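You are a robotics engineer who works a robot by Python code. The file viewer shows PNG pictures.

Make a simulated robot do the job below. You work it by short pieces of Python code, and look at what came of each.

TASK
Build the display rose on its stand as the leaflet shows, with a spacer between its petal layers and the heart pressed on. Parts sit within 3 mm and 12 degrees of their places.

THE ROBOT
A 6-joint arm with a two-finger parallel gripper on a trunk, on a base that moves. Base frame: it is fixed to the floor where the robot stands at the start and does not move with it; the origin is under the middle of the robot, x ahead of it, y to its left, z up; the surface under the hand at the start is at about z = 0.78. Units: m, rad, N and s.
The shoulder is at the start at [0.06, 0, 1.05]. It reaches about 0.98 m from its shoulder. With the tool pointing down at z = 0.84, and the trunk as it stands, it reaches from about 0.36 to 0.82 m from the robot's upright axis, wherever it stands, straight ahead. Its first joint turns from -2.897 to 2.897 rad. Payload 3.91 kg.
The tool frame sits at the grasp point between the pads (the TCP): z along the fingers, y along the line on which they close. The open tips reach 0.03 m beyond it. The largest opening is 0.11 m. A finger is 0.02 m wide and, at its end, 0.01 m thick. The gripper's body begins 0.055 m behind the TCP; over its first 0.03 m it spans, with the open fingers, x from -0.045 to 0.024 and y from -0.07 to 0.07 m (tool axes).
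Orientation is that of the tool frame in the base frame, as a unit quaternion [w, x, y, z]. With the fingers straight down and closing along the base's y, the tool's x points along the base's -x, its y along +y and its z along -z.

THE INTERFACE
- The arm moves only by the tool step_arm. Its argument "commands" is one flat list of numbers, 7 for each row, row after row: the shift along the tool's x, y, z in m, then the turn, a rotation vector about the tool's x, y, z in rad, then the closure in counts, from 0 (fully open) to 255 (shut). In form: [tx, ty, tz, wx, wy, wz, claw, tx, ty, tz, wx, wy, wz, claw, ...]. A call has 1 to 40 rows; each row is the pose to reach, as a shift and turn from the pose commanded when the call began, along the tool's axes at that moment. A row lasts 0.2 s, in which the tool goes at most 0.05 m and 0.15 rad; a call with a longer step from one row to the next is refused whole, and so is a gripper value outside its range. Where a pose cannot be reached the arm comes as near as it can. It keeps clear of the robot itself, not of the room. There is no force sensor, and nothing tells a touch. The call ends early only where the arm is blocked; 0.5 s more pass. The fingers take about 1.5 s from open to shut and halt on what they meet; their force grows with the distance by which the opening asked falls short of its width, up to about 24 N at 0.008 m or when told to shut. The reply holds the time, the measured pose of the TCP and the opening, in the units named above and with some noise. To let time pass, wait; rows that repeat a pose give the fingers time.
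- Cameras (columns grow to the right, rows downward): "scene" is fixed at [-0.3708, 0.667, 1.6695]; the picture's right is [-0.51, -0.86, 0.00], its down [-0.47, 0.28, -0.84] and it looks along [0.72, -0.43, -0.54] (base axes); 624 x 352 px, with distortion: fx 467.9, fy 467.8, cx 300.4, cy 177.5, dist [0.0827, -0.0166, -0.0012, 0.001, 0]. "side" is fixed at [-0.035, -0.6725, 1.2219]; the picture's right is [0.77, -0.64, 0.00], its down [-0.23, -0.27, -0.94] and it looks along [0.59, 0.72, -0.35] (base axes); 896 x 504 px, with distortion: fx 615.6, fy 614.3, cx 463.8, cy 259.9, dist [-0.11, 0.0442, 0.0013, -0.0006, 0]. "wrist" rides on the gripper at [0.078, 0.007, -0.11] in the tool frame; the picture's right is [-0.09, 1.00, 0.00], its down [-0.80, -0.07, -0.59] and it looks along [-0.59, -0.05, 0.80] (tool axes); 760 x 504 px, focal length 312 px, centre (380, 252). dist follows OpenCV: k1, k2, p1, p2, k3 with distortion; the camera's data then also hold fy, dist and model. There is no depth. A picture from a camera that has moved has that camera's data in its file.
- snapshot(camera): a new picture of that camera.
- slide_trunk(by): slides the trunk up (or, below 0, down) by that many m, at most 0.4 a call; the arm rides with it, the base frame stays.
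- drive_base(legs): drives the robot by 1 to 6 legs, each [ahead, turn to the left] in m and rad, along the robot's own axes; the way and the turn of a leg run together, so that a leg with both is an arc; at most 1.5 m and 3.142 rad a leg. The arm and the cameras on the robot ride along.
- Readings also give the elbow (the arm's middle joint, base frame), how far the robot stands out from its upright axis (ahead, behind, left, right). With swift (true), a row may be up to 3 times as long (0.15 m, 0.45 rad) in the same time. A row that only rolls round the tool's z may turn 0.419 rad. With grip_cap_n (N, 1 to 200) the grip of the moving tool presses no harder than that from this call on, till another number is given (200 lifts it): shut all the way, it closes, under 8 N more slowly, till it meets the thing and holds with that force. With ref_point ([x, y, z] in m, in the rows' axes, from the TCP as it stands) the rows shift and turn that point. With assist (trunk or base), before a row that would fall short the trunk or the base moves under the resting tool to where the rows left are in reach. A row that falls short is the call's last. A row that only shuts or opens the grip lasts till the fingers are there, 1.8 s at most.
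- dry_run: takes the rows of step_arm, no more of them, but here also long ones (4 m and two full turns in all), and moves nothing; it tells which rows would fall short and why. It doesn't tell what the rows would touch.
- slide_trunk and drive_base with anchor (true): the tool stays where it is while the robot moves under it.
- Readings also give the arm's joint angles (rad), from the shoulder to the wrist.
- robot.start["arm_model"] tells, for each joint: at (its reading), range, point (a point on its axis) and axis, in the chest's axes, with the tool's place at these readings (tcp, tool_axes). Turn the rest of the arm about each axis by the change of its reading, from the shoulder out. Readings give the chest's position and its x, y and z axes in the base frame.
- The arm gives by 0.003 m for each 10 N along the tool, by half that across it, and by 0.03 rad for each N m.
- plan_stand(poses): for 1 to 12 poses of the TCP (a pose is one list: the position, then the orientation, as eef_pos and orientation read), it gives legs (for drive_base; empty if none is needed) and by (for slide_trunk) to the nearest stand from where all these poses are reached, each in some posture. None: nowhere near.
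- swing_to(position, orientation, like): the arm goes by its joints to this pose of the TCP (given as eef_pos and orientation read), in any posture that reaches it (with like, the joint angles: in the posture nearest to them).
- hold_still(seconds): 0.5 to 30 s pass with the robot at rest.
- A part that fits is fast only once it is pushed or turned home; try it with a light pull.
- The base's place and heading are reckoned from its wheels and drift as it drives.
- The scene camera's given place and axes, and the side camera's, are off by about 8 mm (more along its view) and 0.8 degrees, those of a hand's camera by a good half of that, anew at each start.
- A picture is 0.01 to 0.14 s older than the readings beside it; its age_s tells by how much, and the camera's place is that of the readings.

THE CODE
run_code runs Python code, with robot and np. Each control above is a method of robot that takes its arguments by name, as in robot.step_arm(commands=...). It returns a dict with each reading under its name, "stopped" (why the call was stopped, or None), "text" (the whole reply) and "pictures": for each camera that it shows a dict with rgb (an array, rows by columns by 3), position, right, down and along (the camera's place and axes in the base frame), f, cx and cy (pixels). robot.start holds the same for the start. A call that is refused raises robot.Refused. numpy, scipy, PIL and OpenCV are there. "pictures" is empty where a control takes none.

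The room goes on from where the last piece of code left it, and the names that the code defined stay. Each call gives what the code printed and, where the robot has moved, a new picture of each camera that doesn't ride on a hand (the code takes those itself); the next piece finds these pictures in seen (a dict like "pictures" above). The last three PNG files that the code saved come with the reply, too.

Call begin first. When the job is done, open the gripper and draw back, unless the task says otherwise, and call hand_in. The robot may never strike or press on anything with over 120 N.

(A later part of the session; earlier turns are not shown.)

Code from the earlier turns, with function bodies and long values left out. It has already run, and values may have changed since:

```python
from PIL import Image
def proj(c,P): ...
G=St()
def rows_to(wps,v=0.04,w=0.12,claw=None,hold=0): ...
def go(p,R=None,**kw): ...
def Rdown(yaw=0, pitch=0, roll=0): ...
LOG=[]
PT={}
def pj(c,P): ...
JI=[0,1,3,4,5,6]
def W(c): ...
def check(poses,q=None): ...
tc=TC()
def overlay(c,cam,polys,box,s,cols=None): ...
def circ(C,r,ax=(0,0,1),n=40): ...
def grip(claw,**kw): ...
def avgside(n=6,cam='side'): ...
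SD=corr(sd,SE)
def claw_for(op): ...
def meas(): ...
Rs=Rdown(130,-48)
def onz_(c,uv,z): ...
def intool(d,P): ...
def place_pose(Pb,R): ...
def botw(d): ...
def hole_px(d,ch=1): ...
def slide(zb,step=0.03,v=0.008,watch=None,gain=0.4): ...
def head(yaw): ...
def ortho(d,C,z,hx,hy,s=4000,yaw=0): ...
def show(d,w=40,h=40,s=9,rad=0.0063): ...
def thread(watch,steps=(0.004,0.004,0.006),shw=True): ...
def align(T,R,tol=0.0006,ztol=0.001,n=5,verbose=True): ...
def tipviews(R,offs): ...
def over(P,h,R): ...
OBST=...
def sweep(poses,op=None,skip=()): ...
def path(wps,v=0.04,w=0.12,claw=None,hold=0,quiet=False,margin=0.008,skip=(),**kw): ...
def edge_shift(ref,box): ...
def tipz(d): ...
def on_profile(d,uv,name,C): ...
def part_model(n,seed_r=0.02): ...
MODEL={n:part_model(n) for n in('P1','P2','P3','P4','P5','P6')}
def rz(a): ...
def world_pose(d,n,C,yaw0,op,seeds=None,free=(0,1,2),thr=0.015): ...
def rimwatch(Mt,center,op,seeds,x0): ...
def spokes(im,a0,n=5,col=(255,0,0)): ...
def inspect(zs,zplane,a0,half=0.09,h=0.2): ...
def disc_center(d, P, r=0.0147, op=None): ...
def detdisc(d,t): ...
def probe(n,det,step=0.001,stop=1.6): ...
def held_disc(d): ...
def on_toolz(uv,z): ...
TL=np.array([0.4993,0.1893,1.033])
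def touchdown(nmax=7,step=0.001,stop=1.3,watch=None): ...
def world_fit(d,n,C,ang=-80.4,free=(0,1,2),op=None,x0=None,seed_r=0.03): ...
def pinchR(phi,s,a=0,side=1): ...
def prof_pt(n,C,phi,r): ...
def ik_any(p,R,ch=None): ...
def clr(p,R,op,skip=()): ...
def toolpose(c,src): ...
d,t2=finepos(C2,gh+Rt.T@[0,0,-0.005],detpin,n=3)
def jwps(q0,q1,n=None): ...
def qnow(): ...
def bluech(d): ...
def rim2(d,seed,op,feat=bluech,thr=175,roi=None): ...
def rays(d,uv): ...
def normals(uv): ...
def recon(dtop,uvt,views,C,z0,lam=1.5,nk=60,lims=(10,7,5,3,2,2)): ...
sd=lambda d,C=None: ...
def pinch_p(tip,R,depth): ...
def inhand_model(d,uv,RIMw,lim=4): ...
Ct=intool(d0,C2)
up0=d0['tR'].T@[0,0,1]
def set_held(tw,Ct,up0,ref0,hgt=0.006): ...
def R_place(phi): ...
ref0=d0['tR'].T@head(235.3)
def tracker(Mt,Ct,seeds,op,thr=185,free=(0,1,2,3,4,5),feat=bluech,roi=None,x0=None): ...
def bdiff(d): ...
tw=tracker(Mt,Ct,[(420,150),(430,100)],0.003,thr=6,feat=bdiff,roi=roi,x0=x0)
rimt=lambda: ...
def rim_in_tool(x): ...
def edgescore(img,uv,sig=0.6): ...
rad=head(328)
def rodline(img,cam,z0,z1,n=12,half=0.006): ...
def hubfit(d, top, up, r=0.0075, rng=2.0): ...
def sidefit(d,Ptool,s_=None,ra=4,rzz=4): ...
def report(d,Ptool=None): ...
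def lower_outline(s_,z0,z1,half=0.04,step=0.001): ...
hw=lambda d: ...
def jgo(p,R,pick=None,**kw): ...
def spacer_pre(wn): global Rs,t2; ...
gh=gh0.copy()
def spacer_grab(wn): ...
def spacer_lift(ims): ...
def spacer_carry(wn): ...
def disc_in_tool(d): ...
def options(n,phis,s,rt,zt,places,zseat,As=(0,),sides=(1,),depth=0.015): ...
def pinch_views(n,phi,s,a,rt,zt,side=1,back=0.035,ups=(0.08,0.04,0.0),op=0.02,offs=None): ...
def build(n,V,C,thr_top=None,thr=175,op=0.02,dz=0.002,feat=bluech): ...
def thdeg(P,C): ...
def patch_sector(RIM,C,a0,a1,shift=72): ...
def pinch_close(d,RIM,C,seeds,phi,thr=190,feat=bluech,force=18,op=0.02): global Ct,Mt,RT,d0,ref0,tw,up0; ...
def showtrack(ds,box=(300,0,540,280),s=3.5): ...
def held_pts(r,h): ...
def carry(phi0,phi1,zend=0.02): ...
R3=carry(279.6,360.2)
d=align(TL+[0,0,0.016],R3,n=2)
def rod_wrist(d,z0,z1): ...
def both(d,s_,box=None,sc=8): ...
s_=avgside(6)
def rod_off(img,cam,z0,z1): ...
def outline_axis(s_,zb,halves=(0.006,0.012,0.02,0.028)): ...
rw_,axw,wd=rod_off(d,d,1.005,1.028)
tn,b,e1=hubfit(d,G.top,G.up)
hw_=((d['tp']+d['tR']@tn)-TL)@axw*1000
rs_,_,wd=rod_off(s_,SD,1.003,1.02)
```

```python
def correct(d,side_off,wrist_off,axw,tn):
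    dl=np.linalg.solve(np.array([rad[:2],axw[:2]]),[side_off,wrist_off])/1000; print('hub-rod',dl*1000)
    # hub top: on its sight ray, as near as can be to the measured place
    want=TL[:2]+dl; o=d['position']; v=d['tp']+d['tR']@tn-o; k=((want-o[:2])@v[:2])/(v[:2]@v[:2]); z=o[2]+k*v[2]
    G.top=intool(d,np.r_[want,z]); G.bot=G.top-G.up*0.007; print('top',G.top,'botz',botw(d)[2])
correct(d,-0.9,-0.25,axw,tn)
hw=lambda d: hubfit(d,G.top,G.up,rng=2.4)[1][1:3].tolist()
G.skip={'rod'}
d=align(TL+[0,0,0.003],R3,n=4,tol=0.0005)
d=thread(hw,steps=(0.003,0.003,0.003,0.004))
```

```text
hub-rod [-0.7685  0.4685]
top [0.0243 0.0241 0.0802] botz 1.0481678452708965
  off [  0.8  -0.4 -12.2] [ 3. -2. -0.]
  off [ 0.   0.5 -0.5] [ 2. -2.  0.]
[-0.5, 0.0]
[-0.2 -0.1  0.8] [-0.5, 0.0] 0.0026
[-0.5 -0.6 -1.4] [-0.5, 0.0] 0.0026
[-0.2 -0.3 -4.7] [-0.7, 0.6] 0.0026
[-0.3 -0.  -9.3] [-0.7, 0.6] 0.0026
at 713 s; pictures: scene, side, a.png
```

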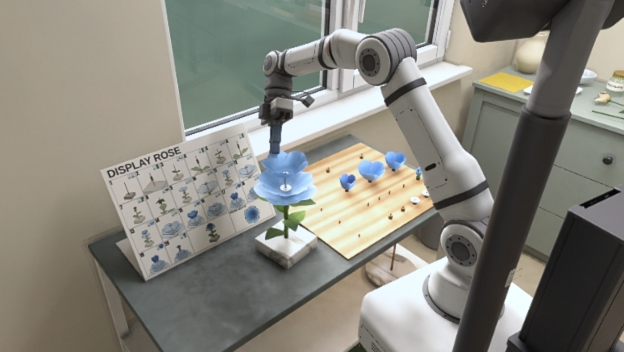

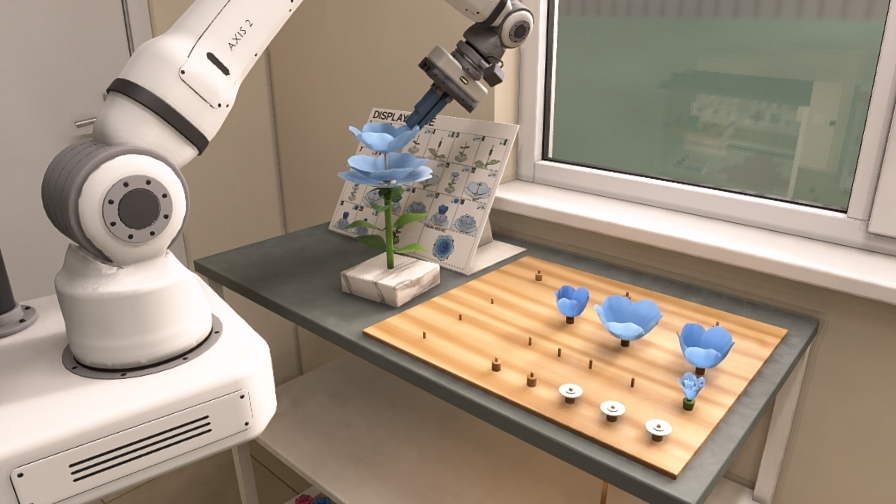

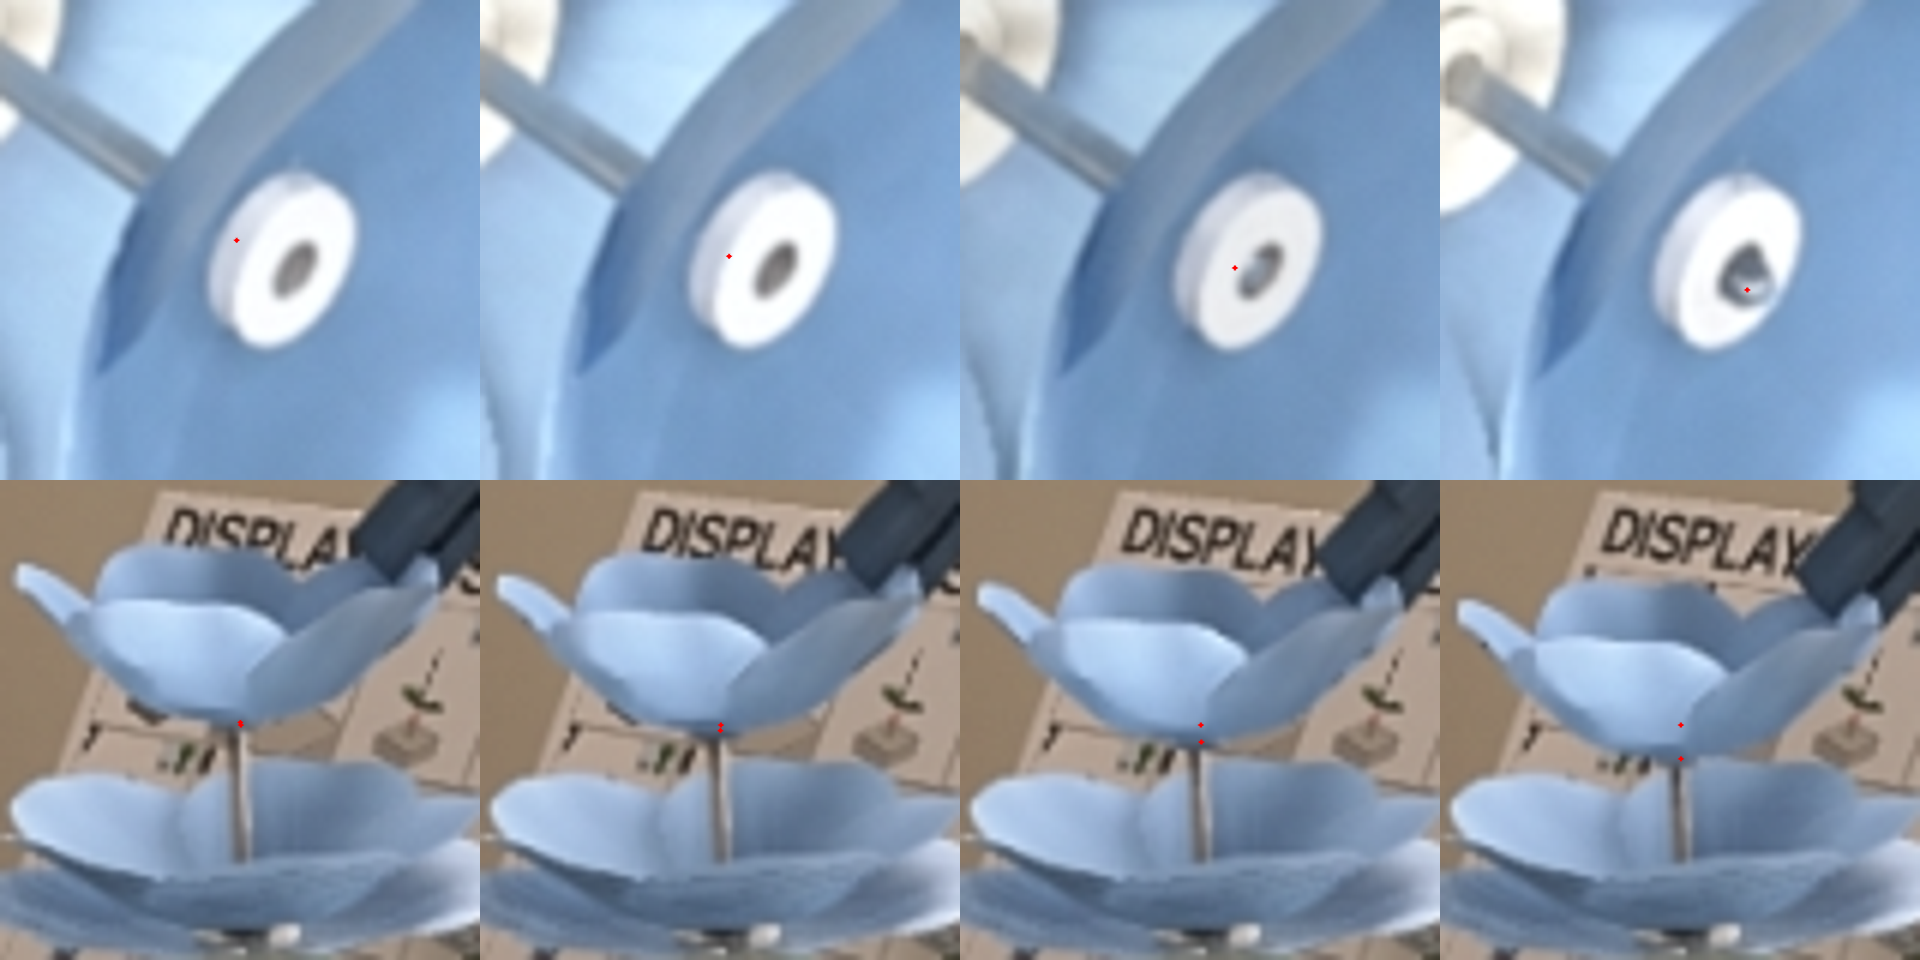

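```python
def seat(zs,n=8,above=0.0045):
    G.skip={'rose','rod'}
    d=slide(zs+above,step=0.012,v=0.004,watch=hw,gain=0.12)
    h0=hw(d)[1]; df0=[]
    for i in range(n):
        go(G.p-[0,0,0.001],v=0.002,hold=1,quiet=True); d=meas(); h=hw(d); df=(botw(d)-G.p-G.R@G.bot)*1000; print(botw(d)[2].round(4),df.round(1),h,G.last['opening'])
        h0=min(h0,h[1]); df0.append(df[2])
        if h[1]-h0>0.7 or (i>1 and df[2]-np.mean(df0[:2])>2.0): break
    s_=avgside(3)
    Image.fromarray(np.hstack([overlay(d,d,[botw(d)],(280,0,560,280),3),overlay(s_,SD,[botw(d)],(325,110,465,215),8)])).save('a.png')
    return d
d=seat(0.9857)
```

```text
z 1.0118 off [-0.3 -0.7] cmd [-2.2 -2.3] 0.0026 [-0.7, 0.4]
z 0.999 off [ 0.5 -0.3] cmd [-2.1 -2.3] 0.0026 [-0.6, 0.2]
z 0.991 off [-0.1 -0.1] cmd [-2.2 -2.2] 0.0026 [-0.7, 0.4]
0.9896 [ 2.   2.  -0.5] [-0.6, 0.4] 0.0026
0.9891 [ 2.1  1.9 -0.1] [-0.7, 0.4] 0.0026
0.9876 [ 2.1  2.2 -0.6] [-0.7, 0.4] 0.0026
0.9873 [2.3 1.9 0.1] [-0.6, 0.4] 0.0026
0.9862 [2.4 2.1 0.1] [-0.6, 0.4] 0.0026
0.9857 [2.9 2.1 0.5] [-0.9, 1.0] 0.0026
0.9854 [2.8 2.2 1.3] [-1.1, 1.6] 0.0026
at 719 s; pictures: scene, side, a.png
```

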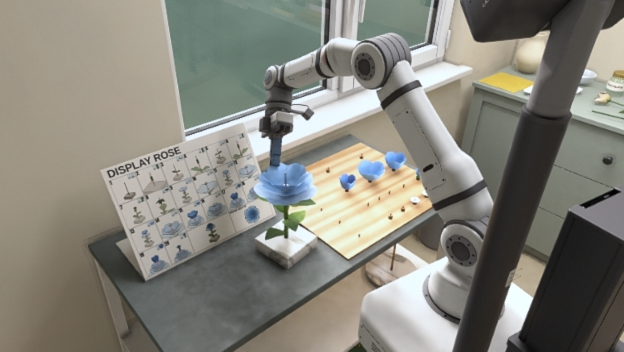

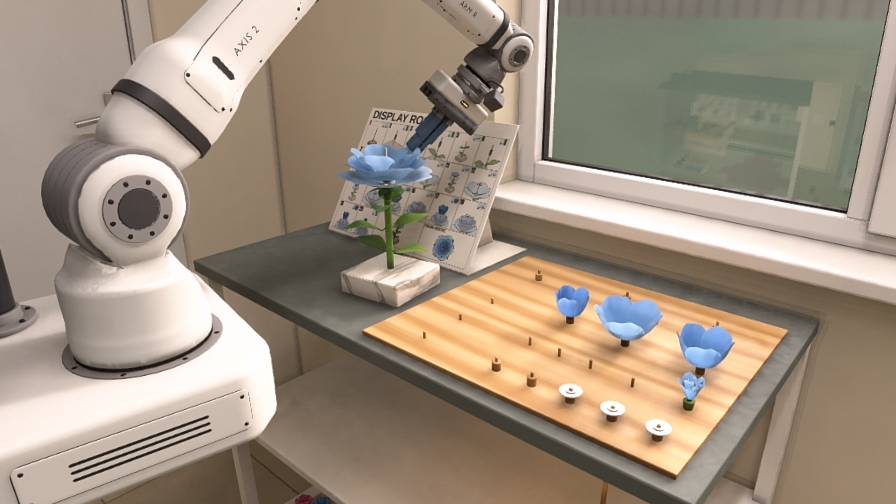

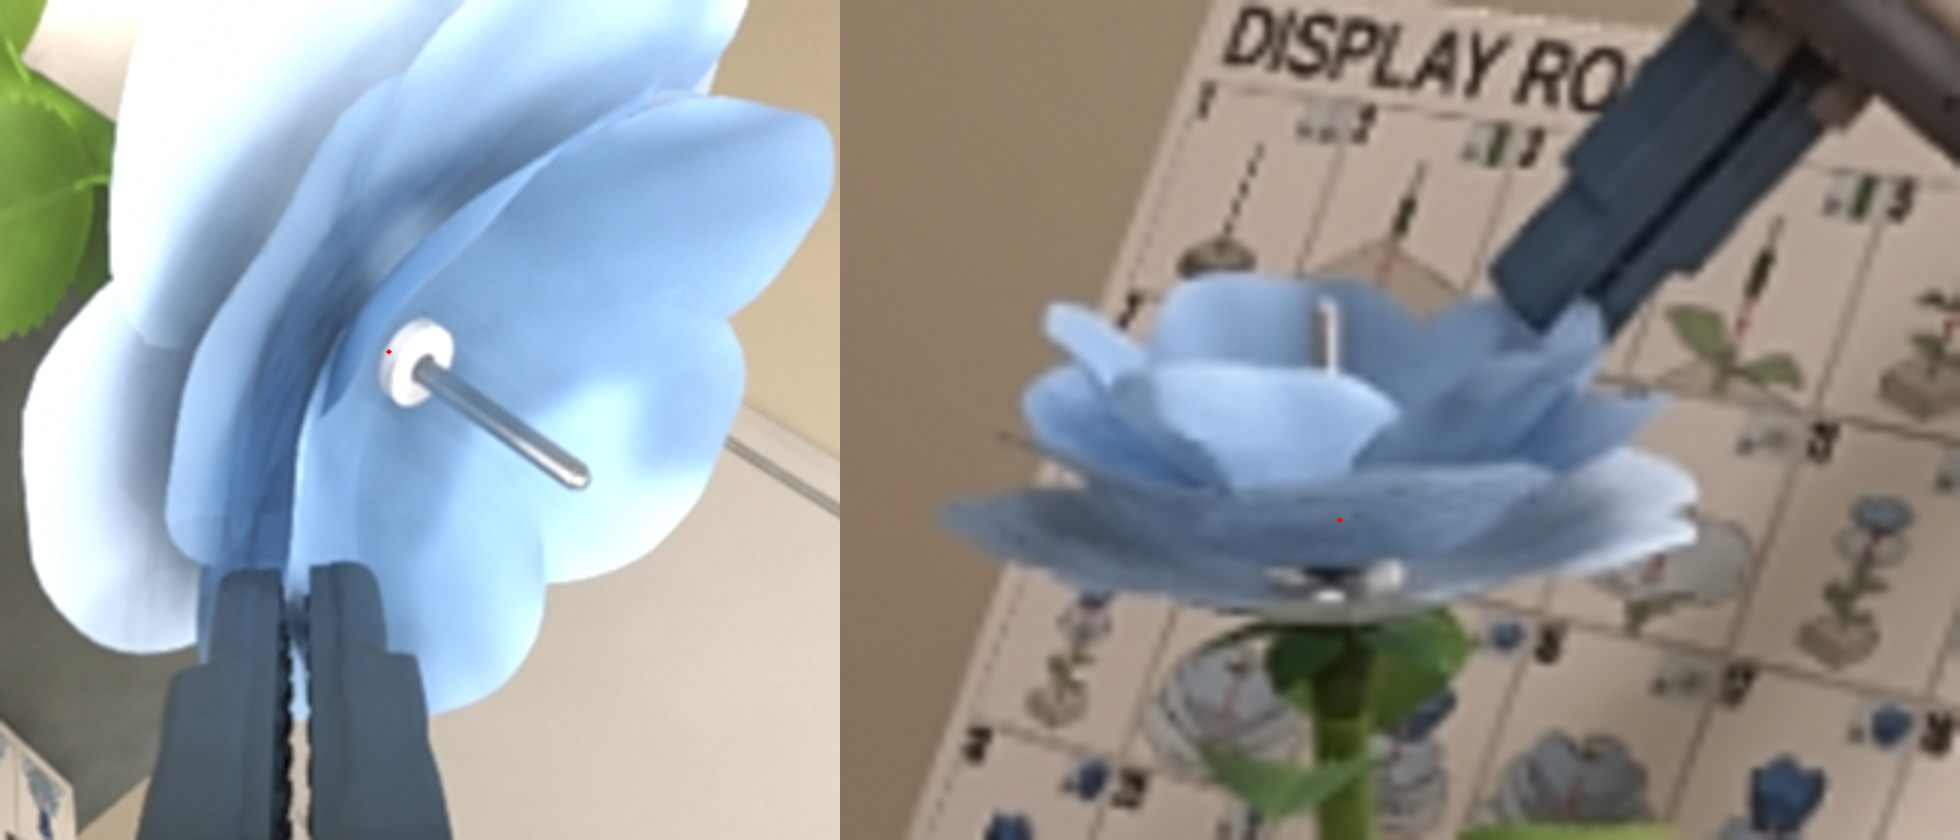

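```python
def release(ztop,op=0.008,back=0.028):
    go(G.p+[0,0,0.0012],v=0.002,hold=1,quiet=True)
    print(grip(claw_for(op))); robot.hold_still(seconds=0.5); da=meas()
    go(G.p-G.R[:,2]*back,v=0.004,hold=1,quiet=True); db=meas()
    go(G.p+[-0.005,-0.005,0.03],v=0.012,hold=1,quiet=True); dc=meas()
    OBST['rose']=(OBST['rose'][0],0.084,0.96,ztop); G.skip=set()
    return da,db,dc
da,db,dc=release(1.033)
def look(zs,zplane,a0,half=0.09):
    Rv=Rdown(18.2,-17); pv=over(np.r_[TL[:2],zplane],0.2,Rv); pv[2]=max(pv[2],OBST['rose'][3]+0.06)
    jgo(pv,Rv,quiet=True); grip(0,grip_cap_n=200); d=meas(); s_=avgside(3)
    im=spokes(ortho(d,TL,zplane,half,half,400/half,18.2),a0)
    Image.fromarray(np.hstack([im,overlay(s_,SD,[np.r_[TL[:2],z] for z in zs],(328,105,448,205),8)])).save('a.png'); return d
d=look([0.9857,1.033],1.022,36)
```

```text
0.0075
at 729 s; pictures: scene, side, a.png
```

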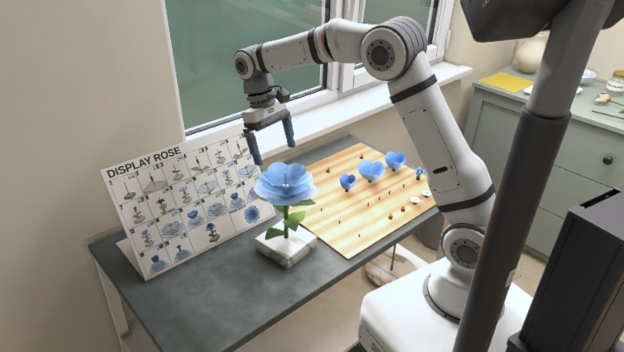

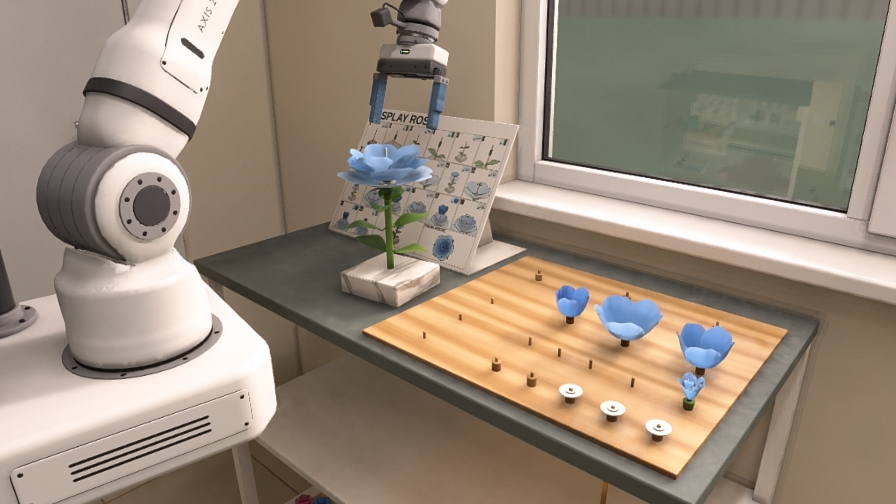

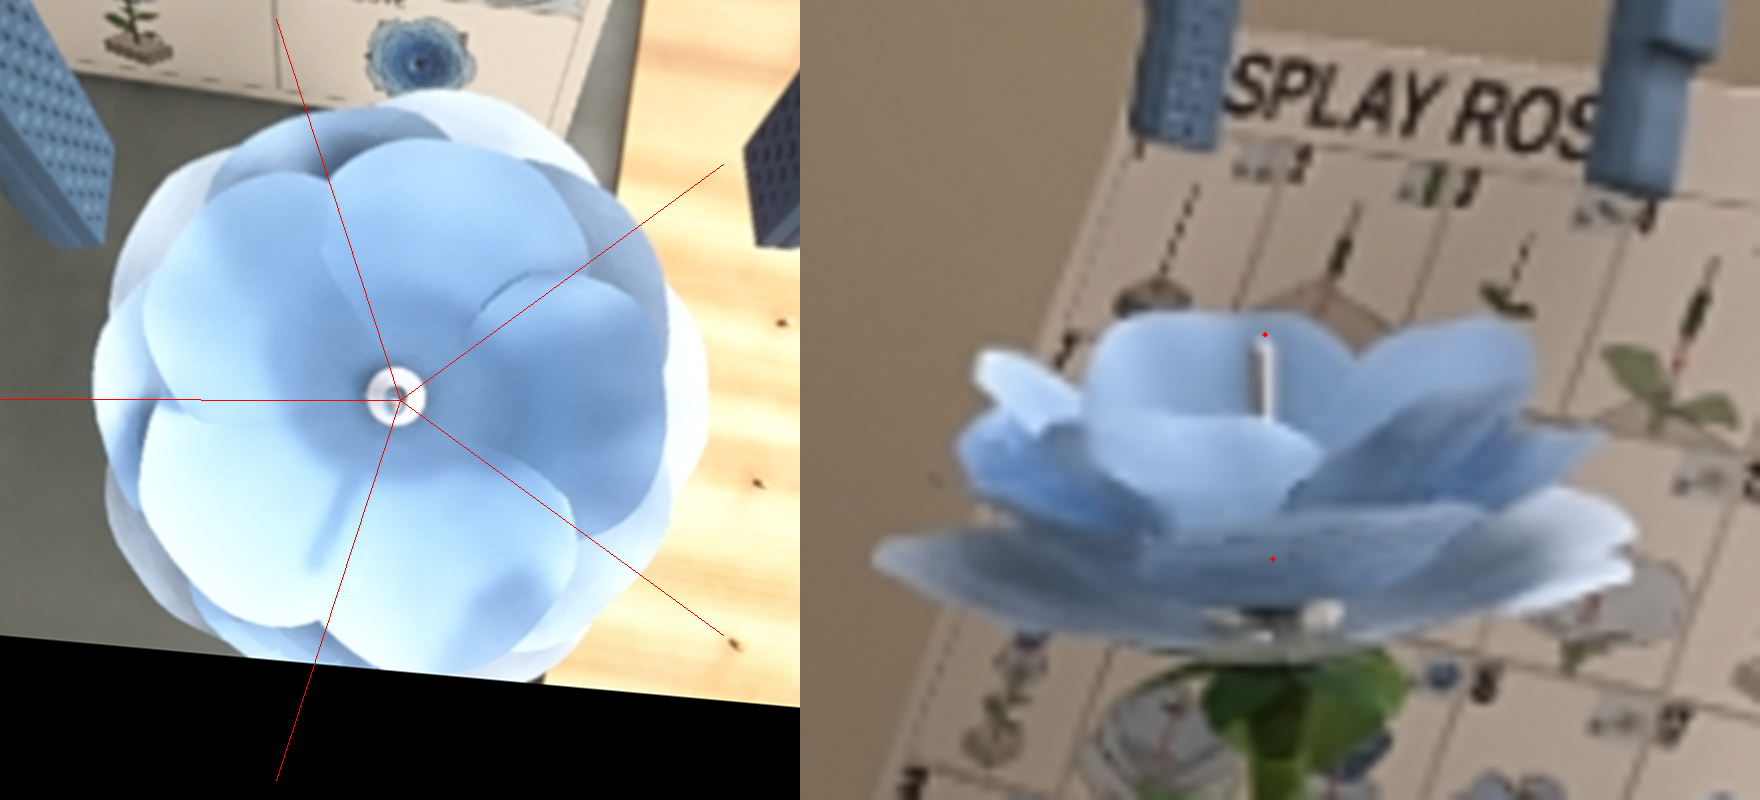

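```python
def spacer_grab(wn):
    d=probe(9,detdisc)
    e=d['tR']@(intool(d,onz_(d,detdisc(d,t2),t2[2]))-gh); e[2]=0
    go(G.p+[0,0,0.0005],v=0.002,hold=1,quiet=True); d0=meas()
    op=grip(255,grip_cap_n=7); r=robot.hold_still(seconds=0.7); print('opening',op,r['opening']); d1=meas()
    return spacer_lift([d0,d1])
d=spacer_pre('w3'); d=spacer_grab('w3')
```

```text
[ 0.4707 -0.2576  0.8033]
  grasp err tool [-1.4  1.5  6.7] world [ 1.4  1.5 -6.7]
  grasp err tool [ 1.1  0.1 -0.3] world [-1.1  0.   0.3]
cmd 0.8062 meas 0.8057 diff -0.5 part in tool [ 0.4  0.1 32.4]
cmd 0.8052 meas 0.8046 diff -0.6 part in tool [ 0.6  1.1 31.3]
cmd 0.8042 meas 0.8045 diff 0.3 part in tool [ 0.6  1.2 31.2]
cmd 0.8032 meas 0.8026 diff -0.6 part in tool [ 1.1  1.3 29.3]
cmd 0.8022 meas 0.8026 diff 0.4 part in tool [ 1.1  1.3 29.3]
cmd 0.8012 meas 0.8025 diff 1.3 part in tool [ 1.1  1.3 29.2]
opening 0.0119 0.0119
0.8052 0.0118 [379.658 206.343] (array([0.0005, 0.0005, 0.03  ]), np.float64(0.01476018349928236), 13)
0.8084 0.0118 [379.9726 207.2004] (array([0.0001, 0.0009, 0.03  ]), np.float64(0.014911169988246658), 14)
0.8097 0.0118 [379.9852 207.1843] (array([0.0001, 0.0009, 0.03  ]), np.float64(0.014934356921410732), 14)
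at 744 s; pictures: scene, side, a.png
```

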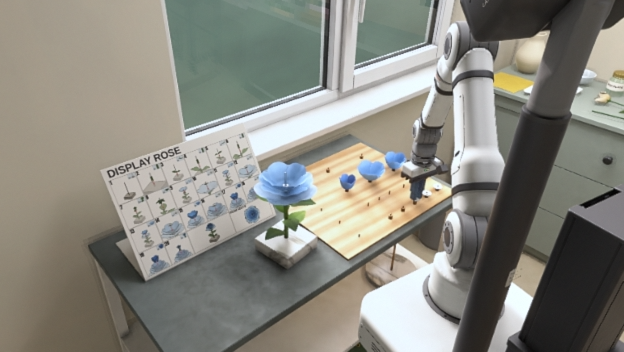

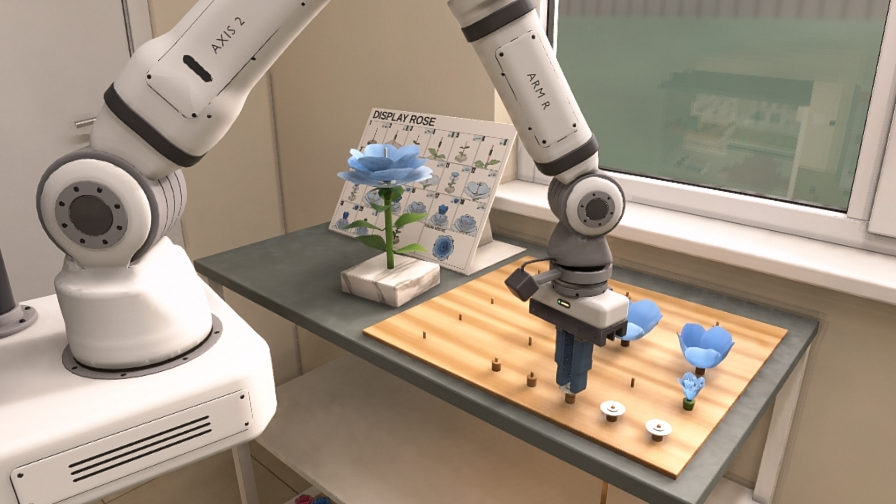

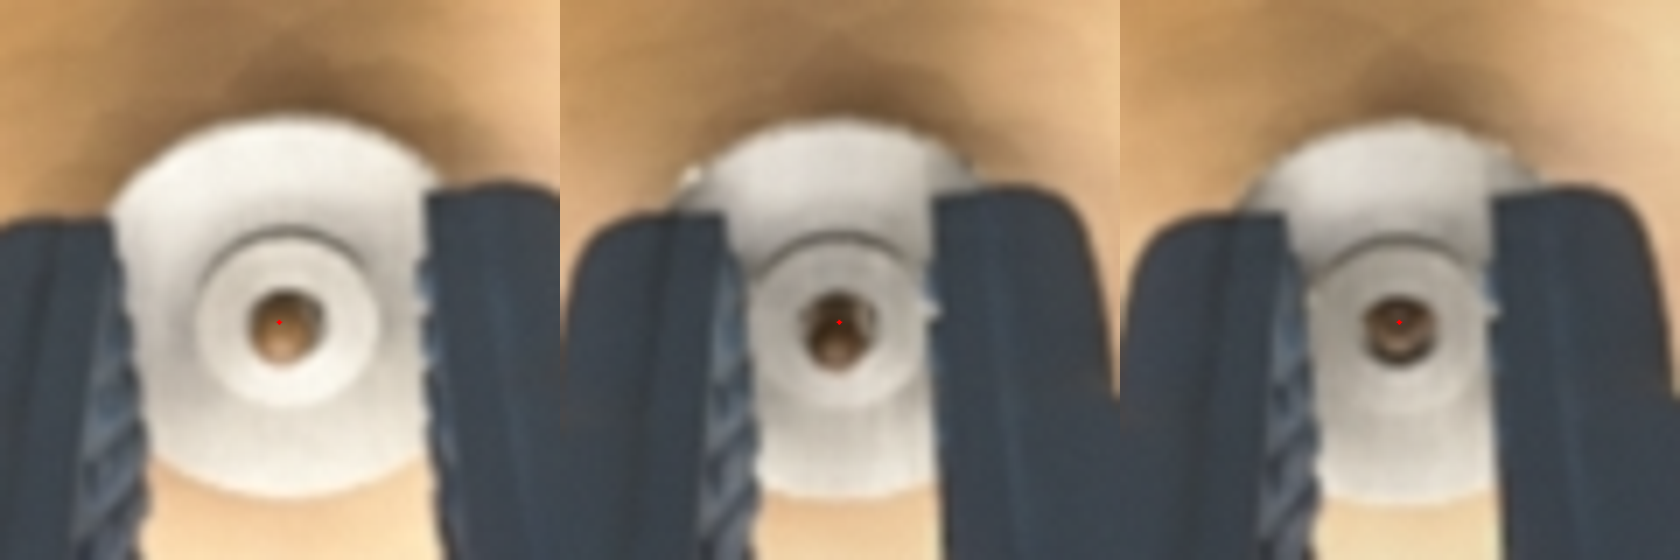

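```python
def spacer_align(wn,hp,zal=0.005):
    d=spacer_carry(wn)
    G.top=on_toolz(hp,0.0308); G.bot=G.top-G.up*0.0032; G.skip={'rod','rose'}
    zt=max(0.014,OBST['rose'][3]-TL[2]+0.002) if False else 0.016
    ds,im=tipviews(Rs,[np.array([0.016,0,zt+0.004])])
    go(place_pose(TL+[0,0,zt],Rs),Rs,v=0.01,quiet=True)
    d=align(TL+[0,0,zal],Rs,n=4,tol=0.0005)
    a=np.hstack([overlay(d,tc,[circ(G.top,0.0028),circ(G.top,0.00625),circ(G.top+[0,0,0.0021],0.0146)],(340,165,420,245),9),show(d)[:,720:]])
    Image.fromarray(np.hstack([a,np.vstack([im,np.zeros((320,400,3),np.uint8)])])).save('a.png'); return d
d=spacer_align('w3',hole_px(d,2))
```

```text
0.0118
[379.6038 210.1978] 0.0118
[-0.0023  0.0002  0.0308]
0.0118 [380.2039 210.9743]
  off [ -2.7  -1.6 -10.8] [-0. -4.  0.]
  off [0.5 0.2 0.8] [ 0. -6. -1.]
  off [-0.8 -0.1 -2.1] [ 0. -5. -1.]
  off [ 0.8 -0.4  0.2] [ 0. -6. -0.]
  off [ 0.3 -0.5  0.2] [ 0. -6. -0.]
at 757 s; pictures: scene, side, a.png
```

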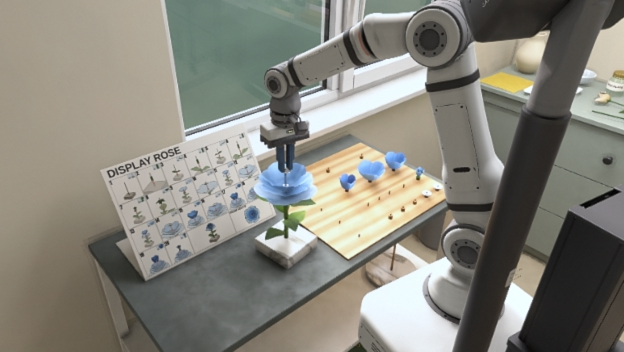

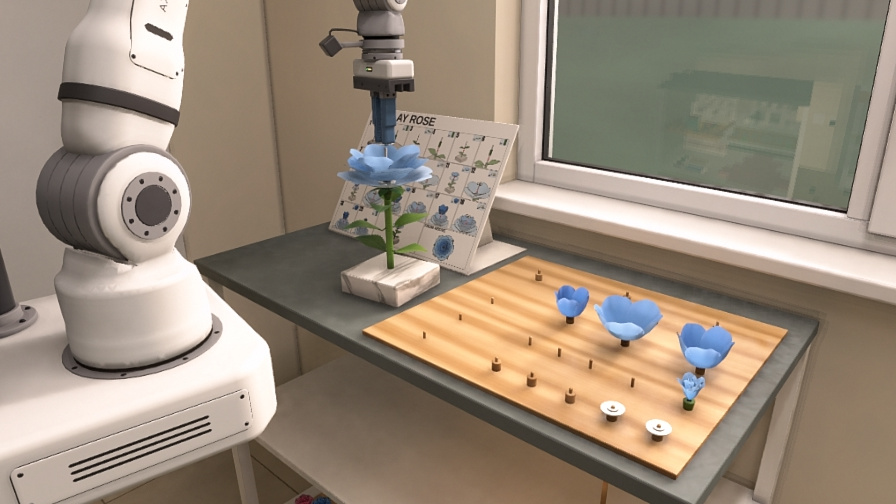

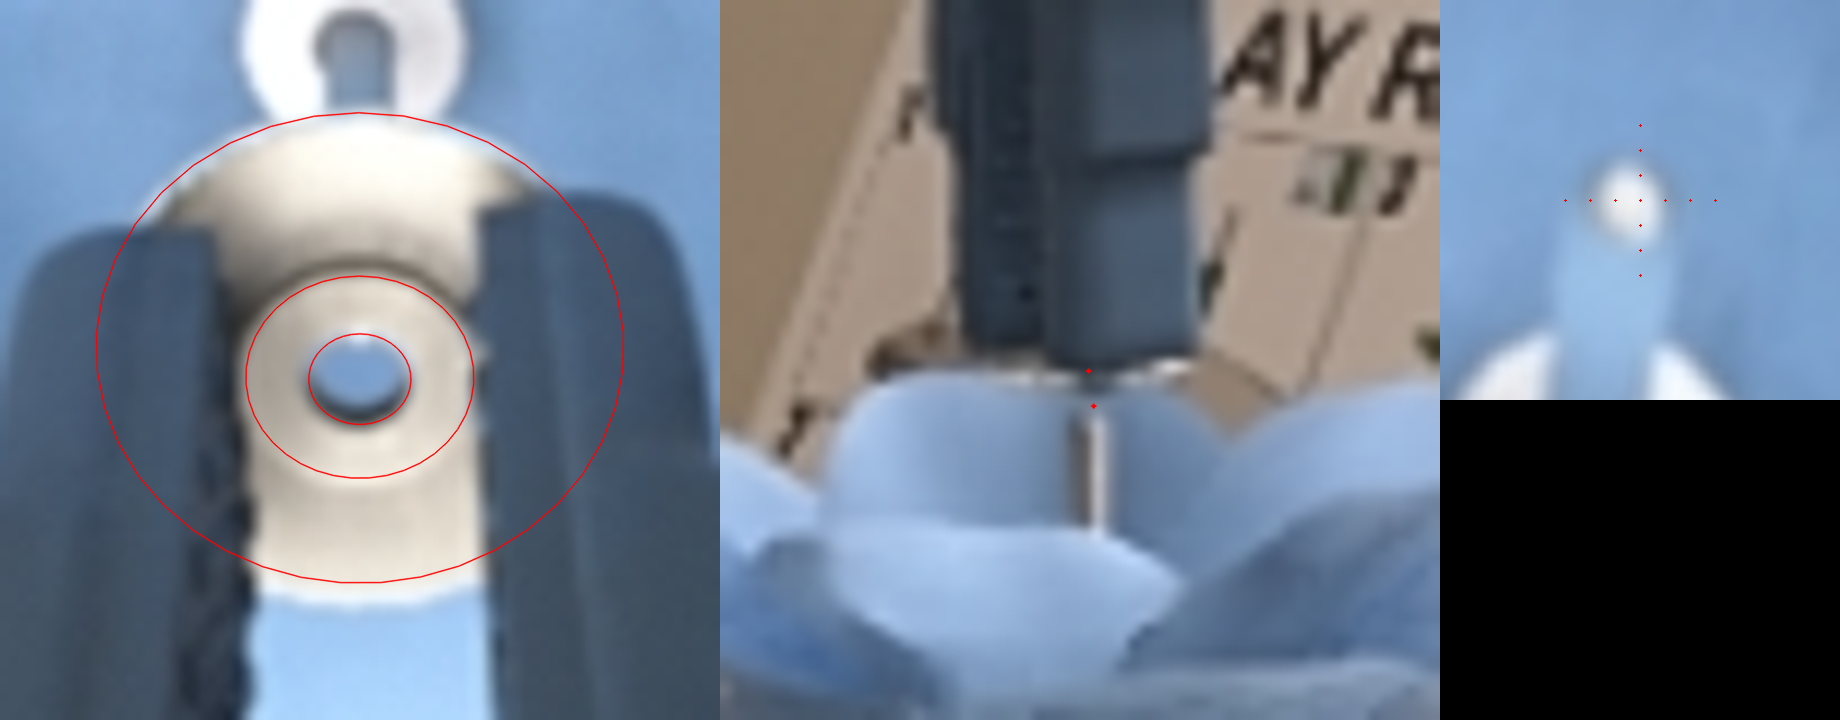

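```python
sw=edge_shift(d,(362,192,398,224))
d=thread(sw,steps=(0.004,0.003,0.003,0.004))
```

```text
(0.0, 0.0, 1.0)
[-0.2  1.2  1.3] (0.0, 0.0, 1.0) 0.0118
[-0.5  0.2 -2.1] (0.0, -0.1, 0.97) 0.0118
[ 0.1  0.2 -5.3] (-0.0, 0.4, 0.94) 0.0118
[ 0.1  0.8 -7.5] (0.0, 0.1, 0.84) 0.0118
at 760 s; pictures: scene, side, a.png
```

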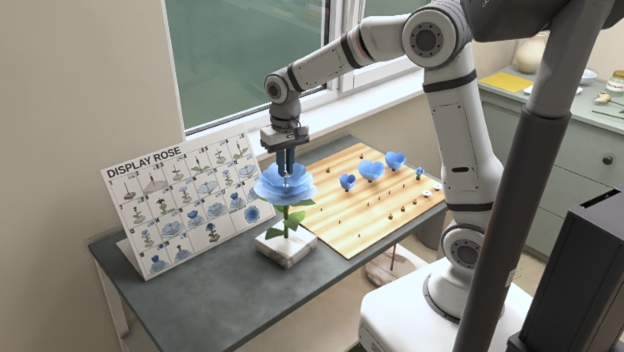

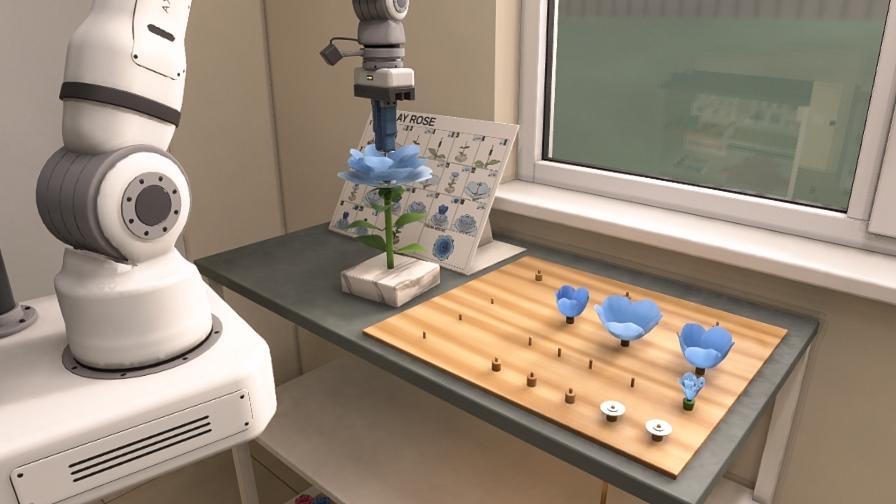

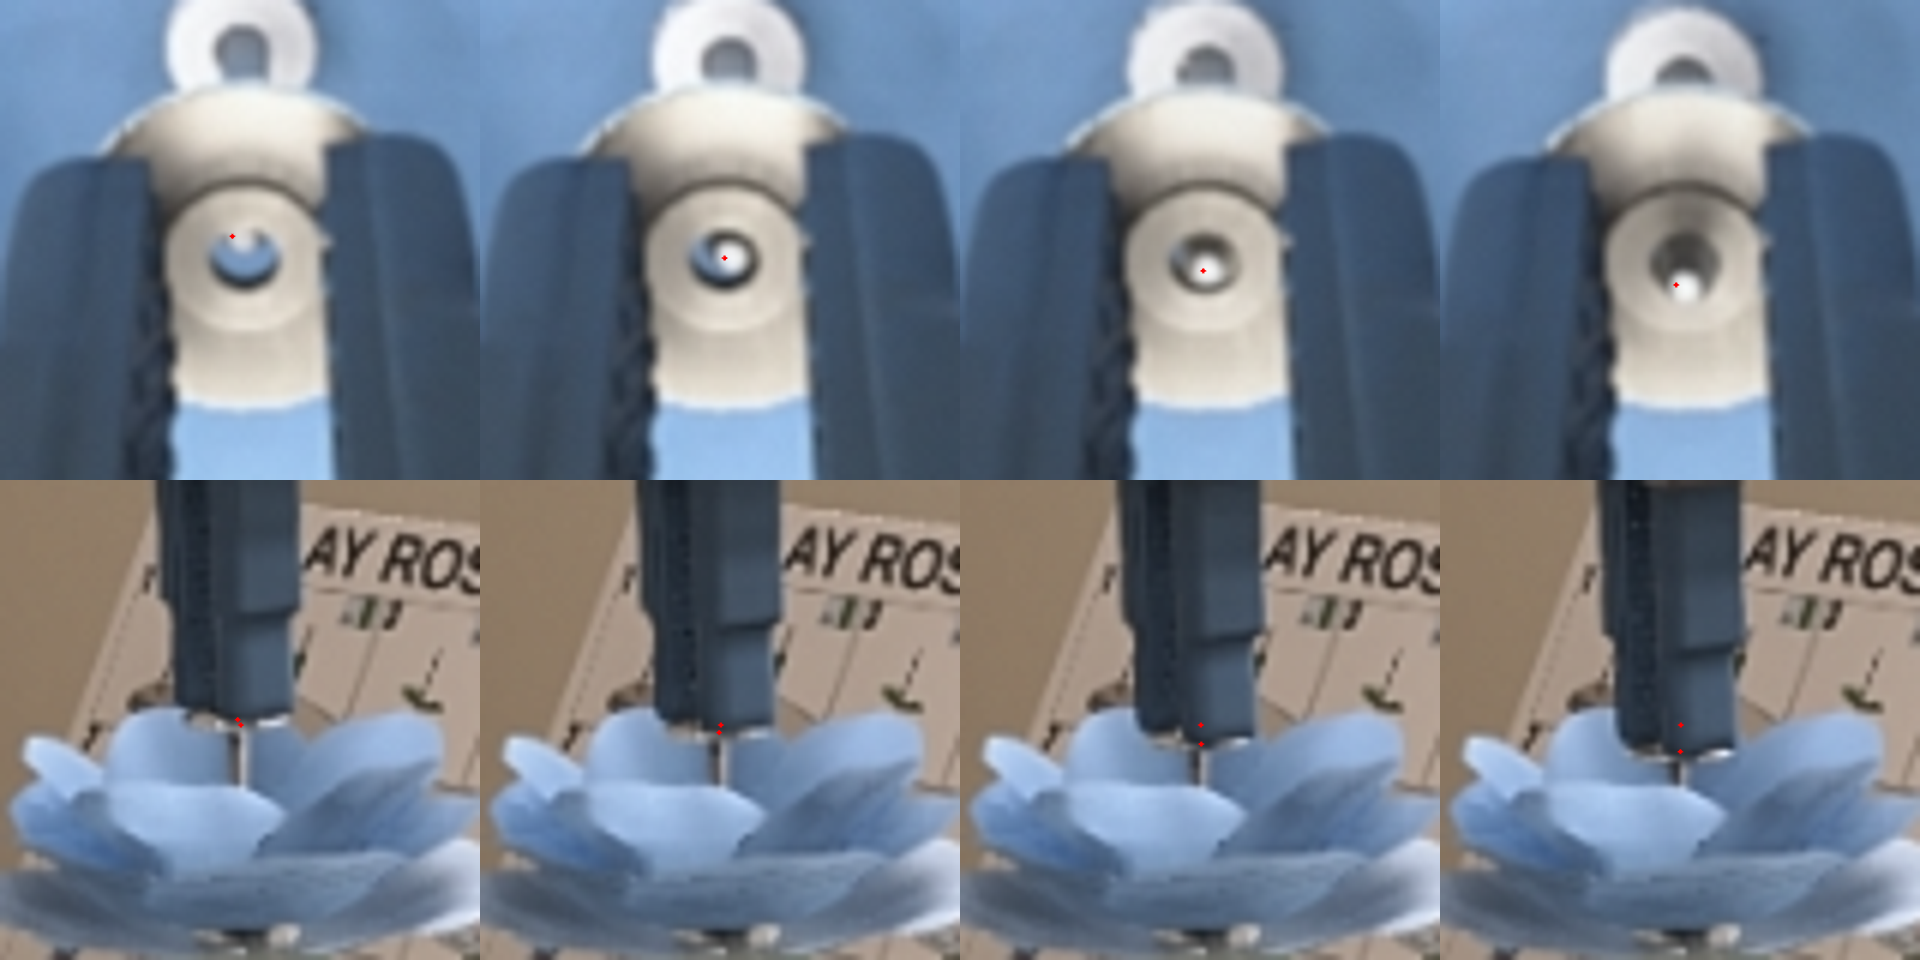

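```python
def spacer_seat(zs,above=0.004,op=0.016,nmax=8):
    G.skip={'rod','rose','leaves'}
    d=slide(zs+above,step=0.014,v=0.004,gain=0.12)
    if nmax: d=touchdown(nmax=nmax); go(G.p+[0,0,0.0016],v=0.002,hold=1,quiet=True)
    da=d; print('fingertips',tipz(d))
    print(grip(claw_for(op))); robot.hold_still(seconds=0.5); db=meas()
    go(G.p+[0,0,0.012],v=0.003,quiet=True); go(np.r_[G.p[:2],OBST['rose'][3]+0.055],v=0.012,hold=1,quiet=True); dc=meas()
    G.skip=set()
    Image.fromarray(np.hstack([overlay(x,x,[circ(np.r_[TL[:2],zs+0.0011],0.0146)],(320,110,440,260),5) for x in(da,db,dc)])).save('a.png'); return dc
dc=spacer_seat(0.9926)
```

```text
z 1.0106 off [-0.6  0.2] cmd [-2.3 -1.6] 0.0118 
z 0.996 off [-0.2  0.7] cmd [-2.3 -1.7] 0.0118 
bot 0.9940 diff -1.0 0.0118 
bot 0.9936 diff -0.4 0.0118 
bot 0.9922 diff -0.7 0.0118 
bot 0.9921 diff 0.1 0.0118 
bot 0.9918 diff 0.8 0.0118 
bot 0.9924 diff 2.4 0.0118 
fingertips 0.9963883880027252
0.0157
at 770 s; pictures: scene, side, a.png
```

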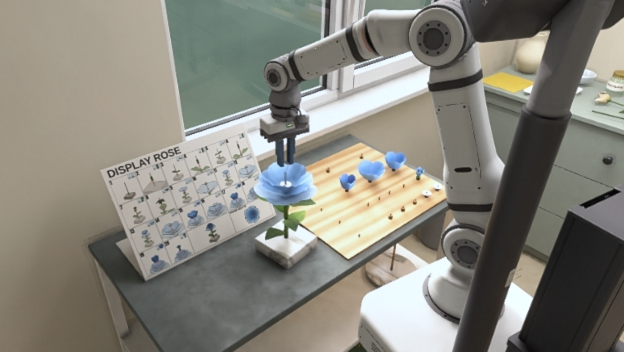

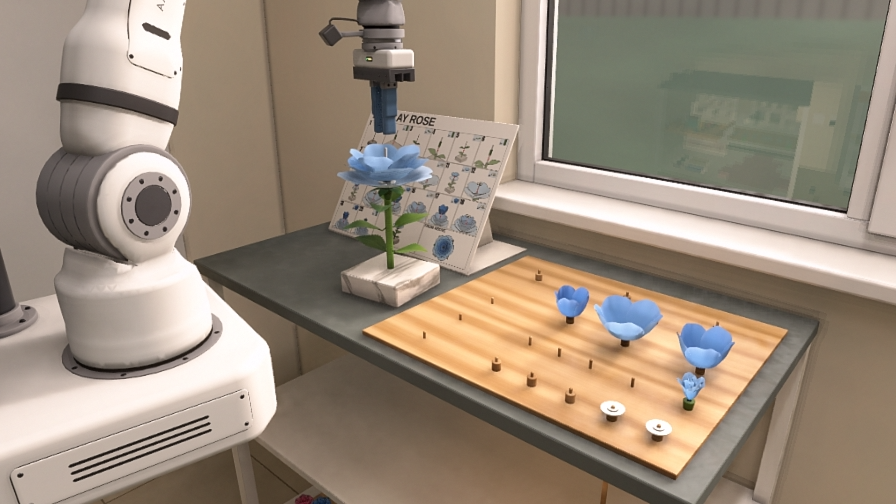

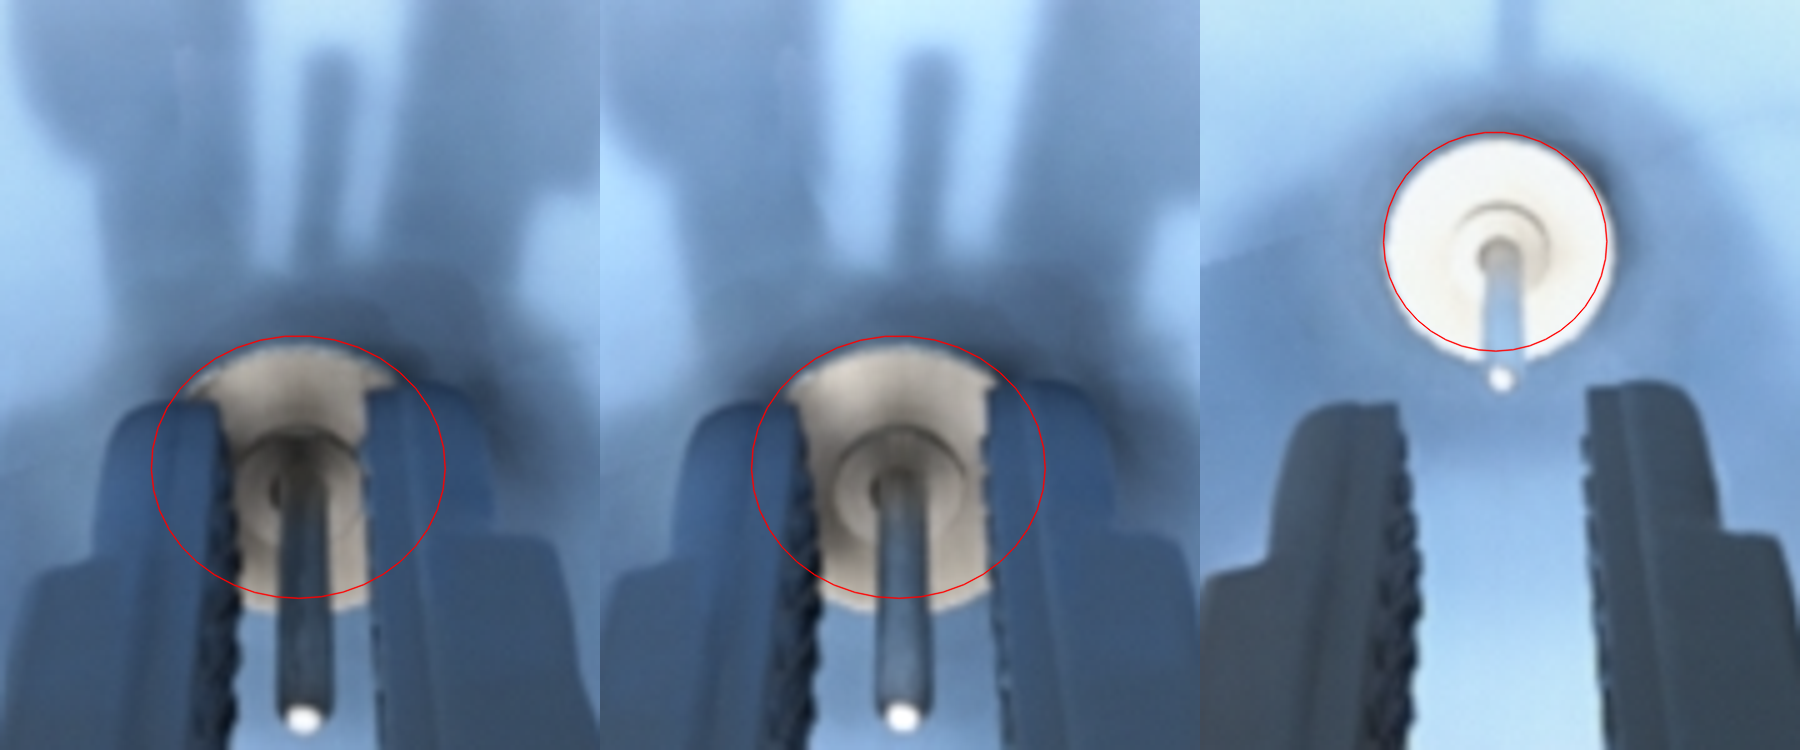

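```python
options('P4',(279.6,),64,0.0485,0.850,(324.2,36.2),0.9955)
path([(G.p+[0,0,0.01],G.R),(np.array([0.58,-0.08,1.07]),Rdown(-30,0))],v=0.04,quiet=True)
R_=pinchR(279.6,64,0,1); yv=R_[:,1]
V4,R4=pinch_views('P4',279.6,64,0,0.0485,0.850,offs=[yv*0.07+[0,0,0.02],yv*0.035+[0,0,0.01],np.zeros(3)])
C4=PT['P4'].copy()
Image.fromarray(np.hstack([overlay(d,d,[C4+MODEL['P4']@rz(-80.4).T,C4],(250,10,480,290),2.8) for d in V4])).save('a.png')
```

```text
pick 1 0 279.6 [(-3, 'P5'), (44, 'board'), (64, 'H')] [([0.54, 1.08, 1.06, 0.35, 1.32, -0.85], 0.69)]
  place 324.2 1.05 [(174, 'leaflet')] [([-0.2, 0.5, 1.5, 0.3, 1.5, -0.8], 0.5)]
  place 324.2 0.9955 [(148, 'leaflet')] [([-0.2, 0.5, 1.6, 0.3, 1.4, -0.9], 0.62)]
  place 36.2 1.05 [(166, 'leaflet')] [([-0.5, 0.6, 1.3, -0.1, 1.7, -1.7], 0.29)]
  place 36.2 0.9955 [(140, 'leaflet')] [([-0.5, 0.6, 1.4, -0.1, 1.6, -1.7], 0.41)]
at [ 0.6417 -0.2221  0.9481] err mm [ 1.6  3.2 -1.1] rot [0.003 0.006 0.002] open 0.0195 t 775.6
Traceback (most recent call last):
  File "code149", line 4, in <module>
    V4,R4=pinch_views('P4',279.6,64,0,0.0485,0.850,offs=[yv*0.07+[0,0,0.02],yv*0.035+[0,0,0.01],np.zeros(3)])
          ~~~~~~~~~~~^^^^^^^^^^^^^^^^^^^^^^^^^^^^^^^^^^^^^^^^^^^^^^^^^^^^^^^^^^^^^^^^^^^^^^^^^^^^^^^^^^^^^^^^
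  File "code135", line 7, in pinch_views
    go(p+o,R,v=0.015,hold=1,quiet=True,margin=0.005); V.append(meas())
    ~~^^^^^^^^^^^^^^^^^^^^^^^^^^^^^^^^^^^^^^^^^^^^^^
  File "code3", line 40, in go
    def go(p,R=None,**kw): return path([(p,R)],**kw)
                                  ~~~~^^^^^^^^^^^^^^
  File "code59", line 46, in path
    if s[0][0]<margin: raise RuntimeError('too close: %s'%s)
                       ^^^^^^^^^^^^^^^^^^^^^^^^^^^^^^^^^^^^^
RuntimeError: too close: [(0.0017, 'P5'), (0.0253, 'P4'), (0.0757, 'board')]
at 777 s; pictures: scene, side
```

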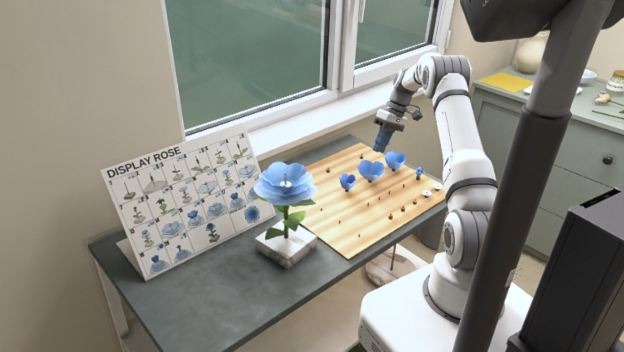

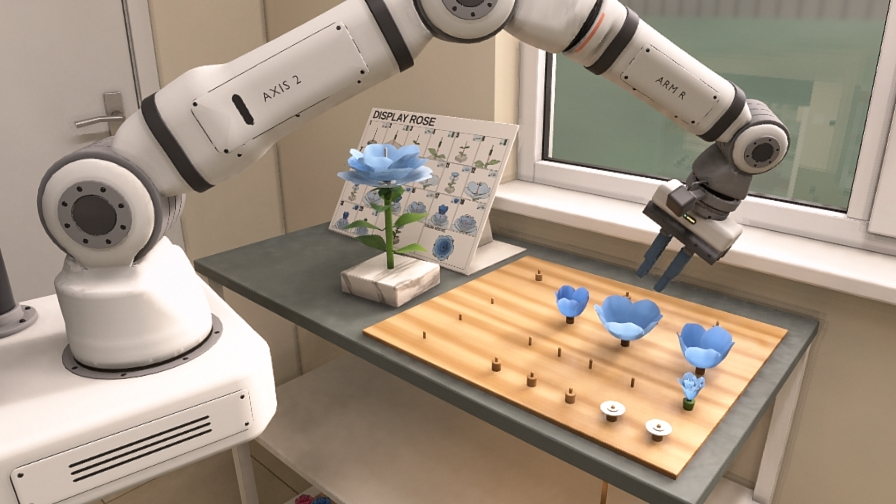

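```python
options('P4',(207.6,),64,0.0485,0.850,(),0.9955)
Va=[W(c) for c in LOG[-2:]]
R_=pinchR(207.6,64,0,1); yv=R_[:,1]
go(G.p+[0,0,0.03],v=0.02,quiet=True)
V4,R4=pinch_views('P4',207.6,64,0,0.0485,0.850,offs=[yv*0.06+[0,0,0.02],yv*0.03+[0,0,0.01],np.zeros(3)])
C4=PT['P4'].copy()
Image.fromarray(np.hstack([overlay(d,d,[C4+MODEL['P4']@rz(-80.4).T,C4],(250,10,480,290),2.1) for d in Va[1:]+V4])).save('a.png')
```

```text
pick 1 0 207.6 [(44, 'board'), (52, 'H'), (60, 'P5')] [([0.56, 0.73, 1.83, 0.88, 0.51, -0.23], 0.74)]
at [ 0.6239 -0.2214  0.9437] err mm [ 1.9  1.9 -0.3] rot [0.    0.01  0.001] open 0.0195 t 782.0
at 784 s; pictures: scene, side, a.png
```

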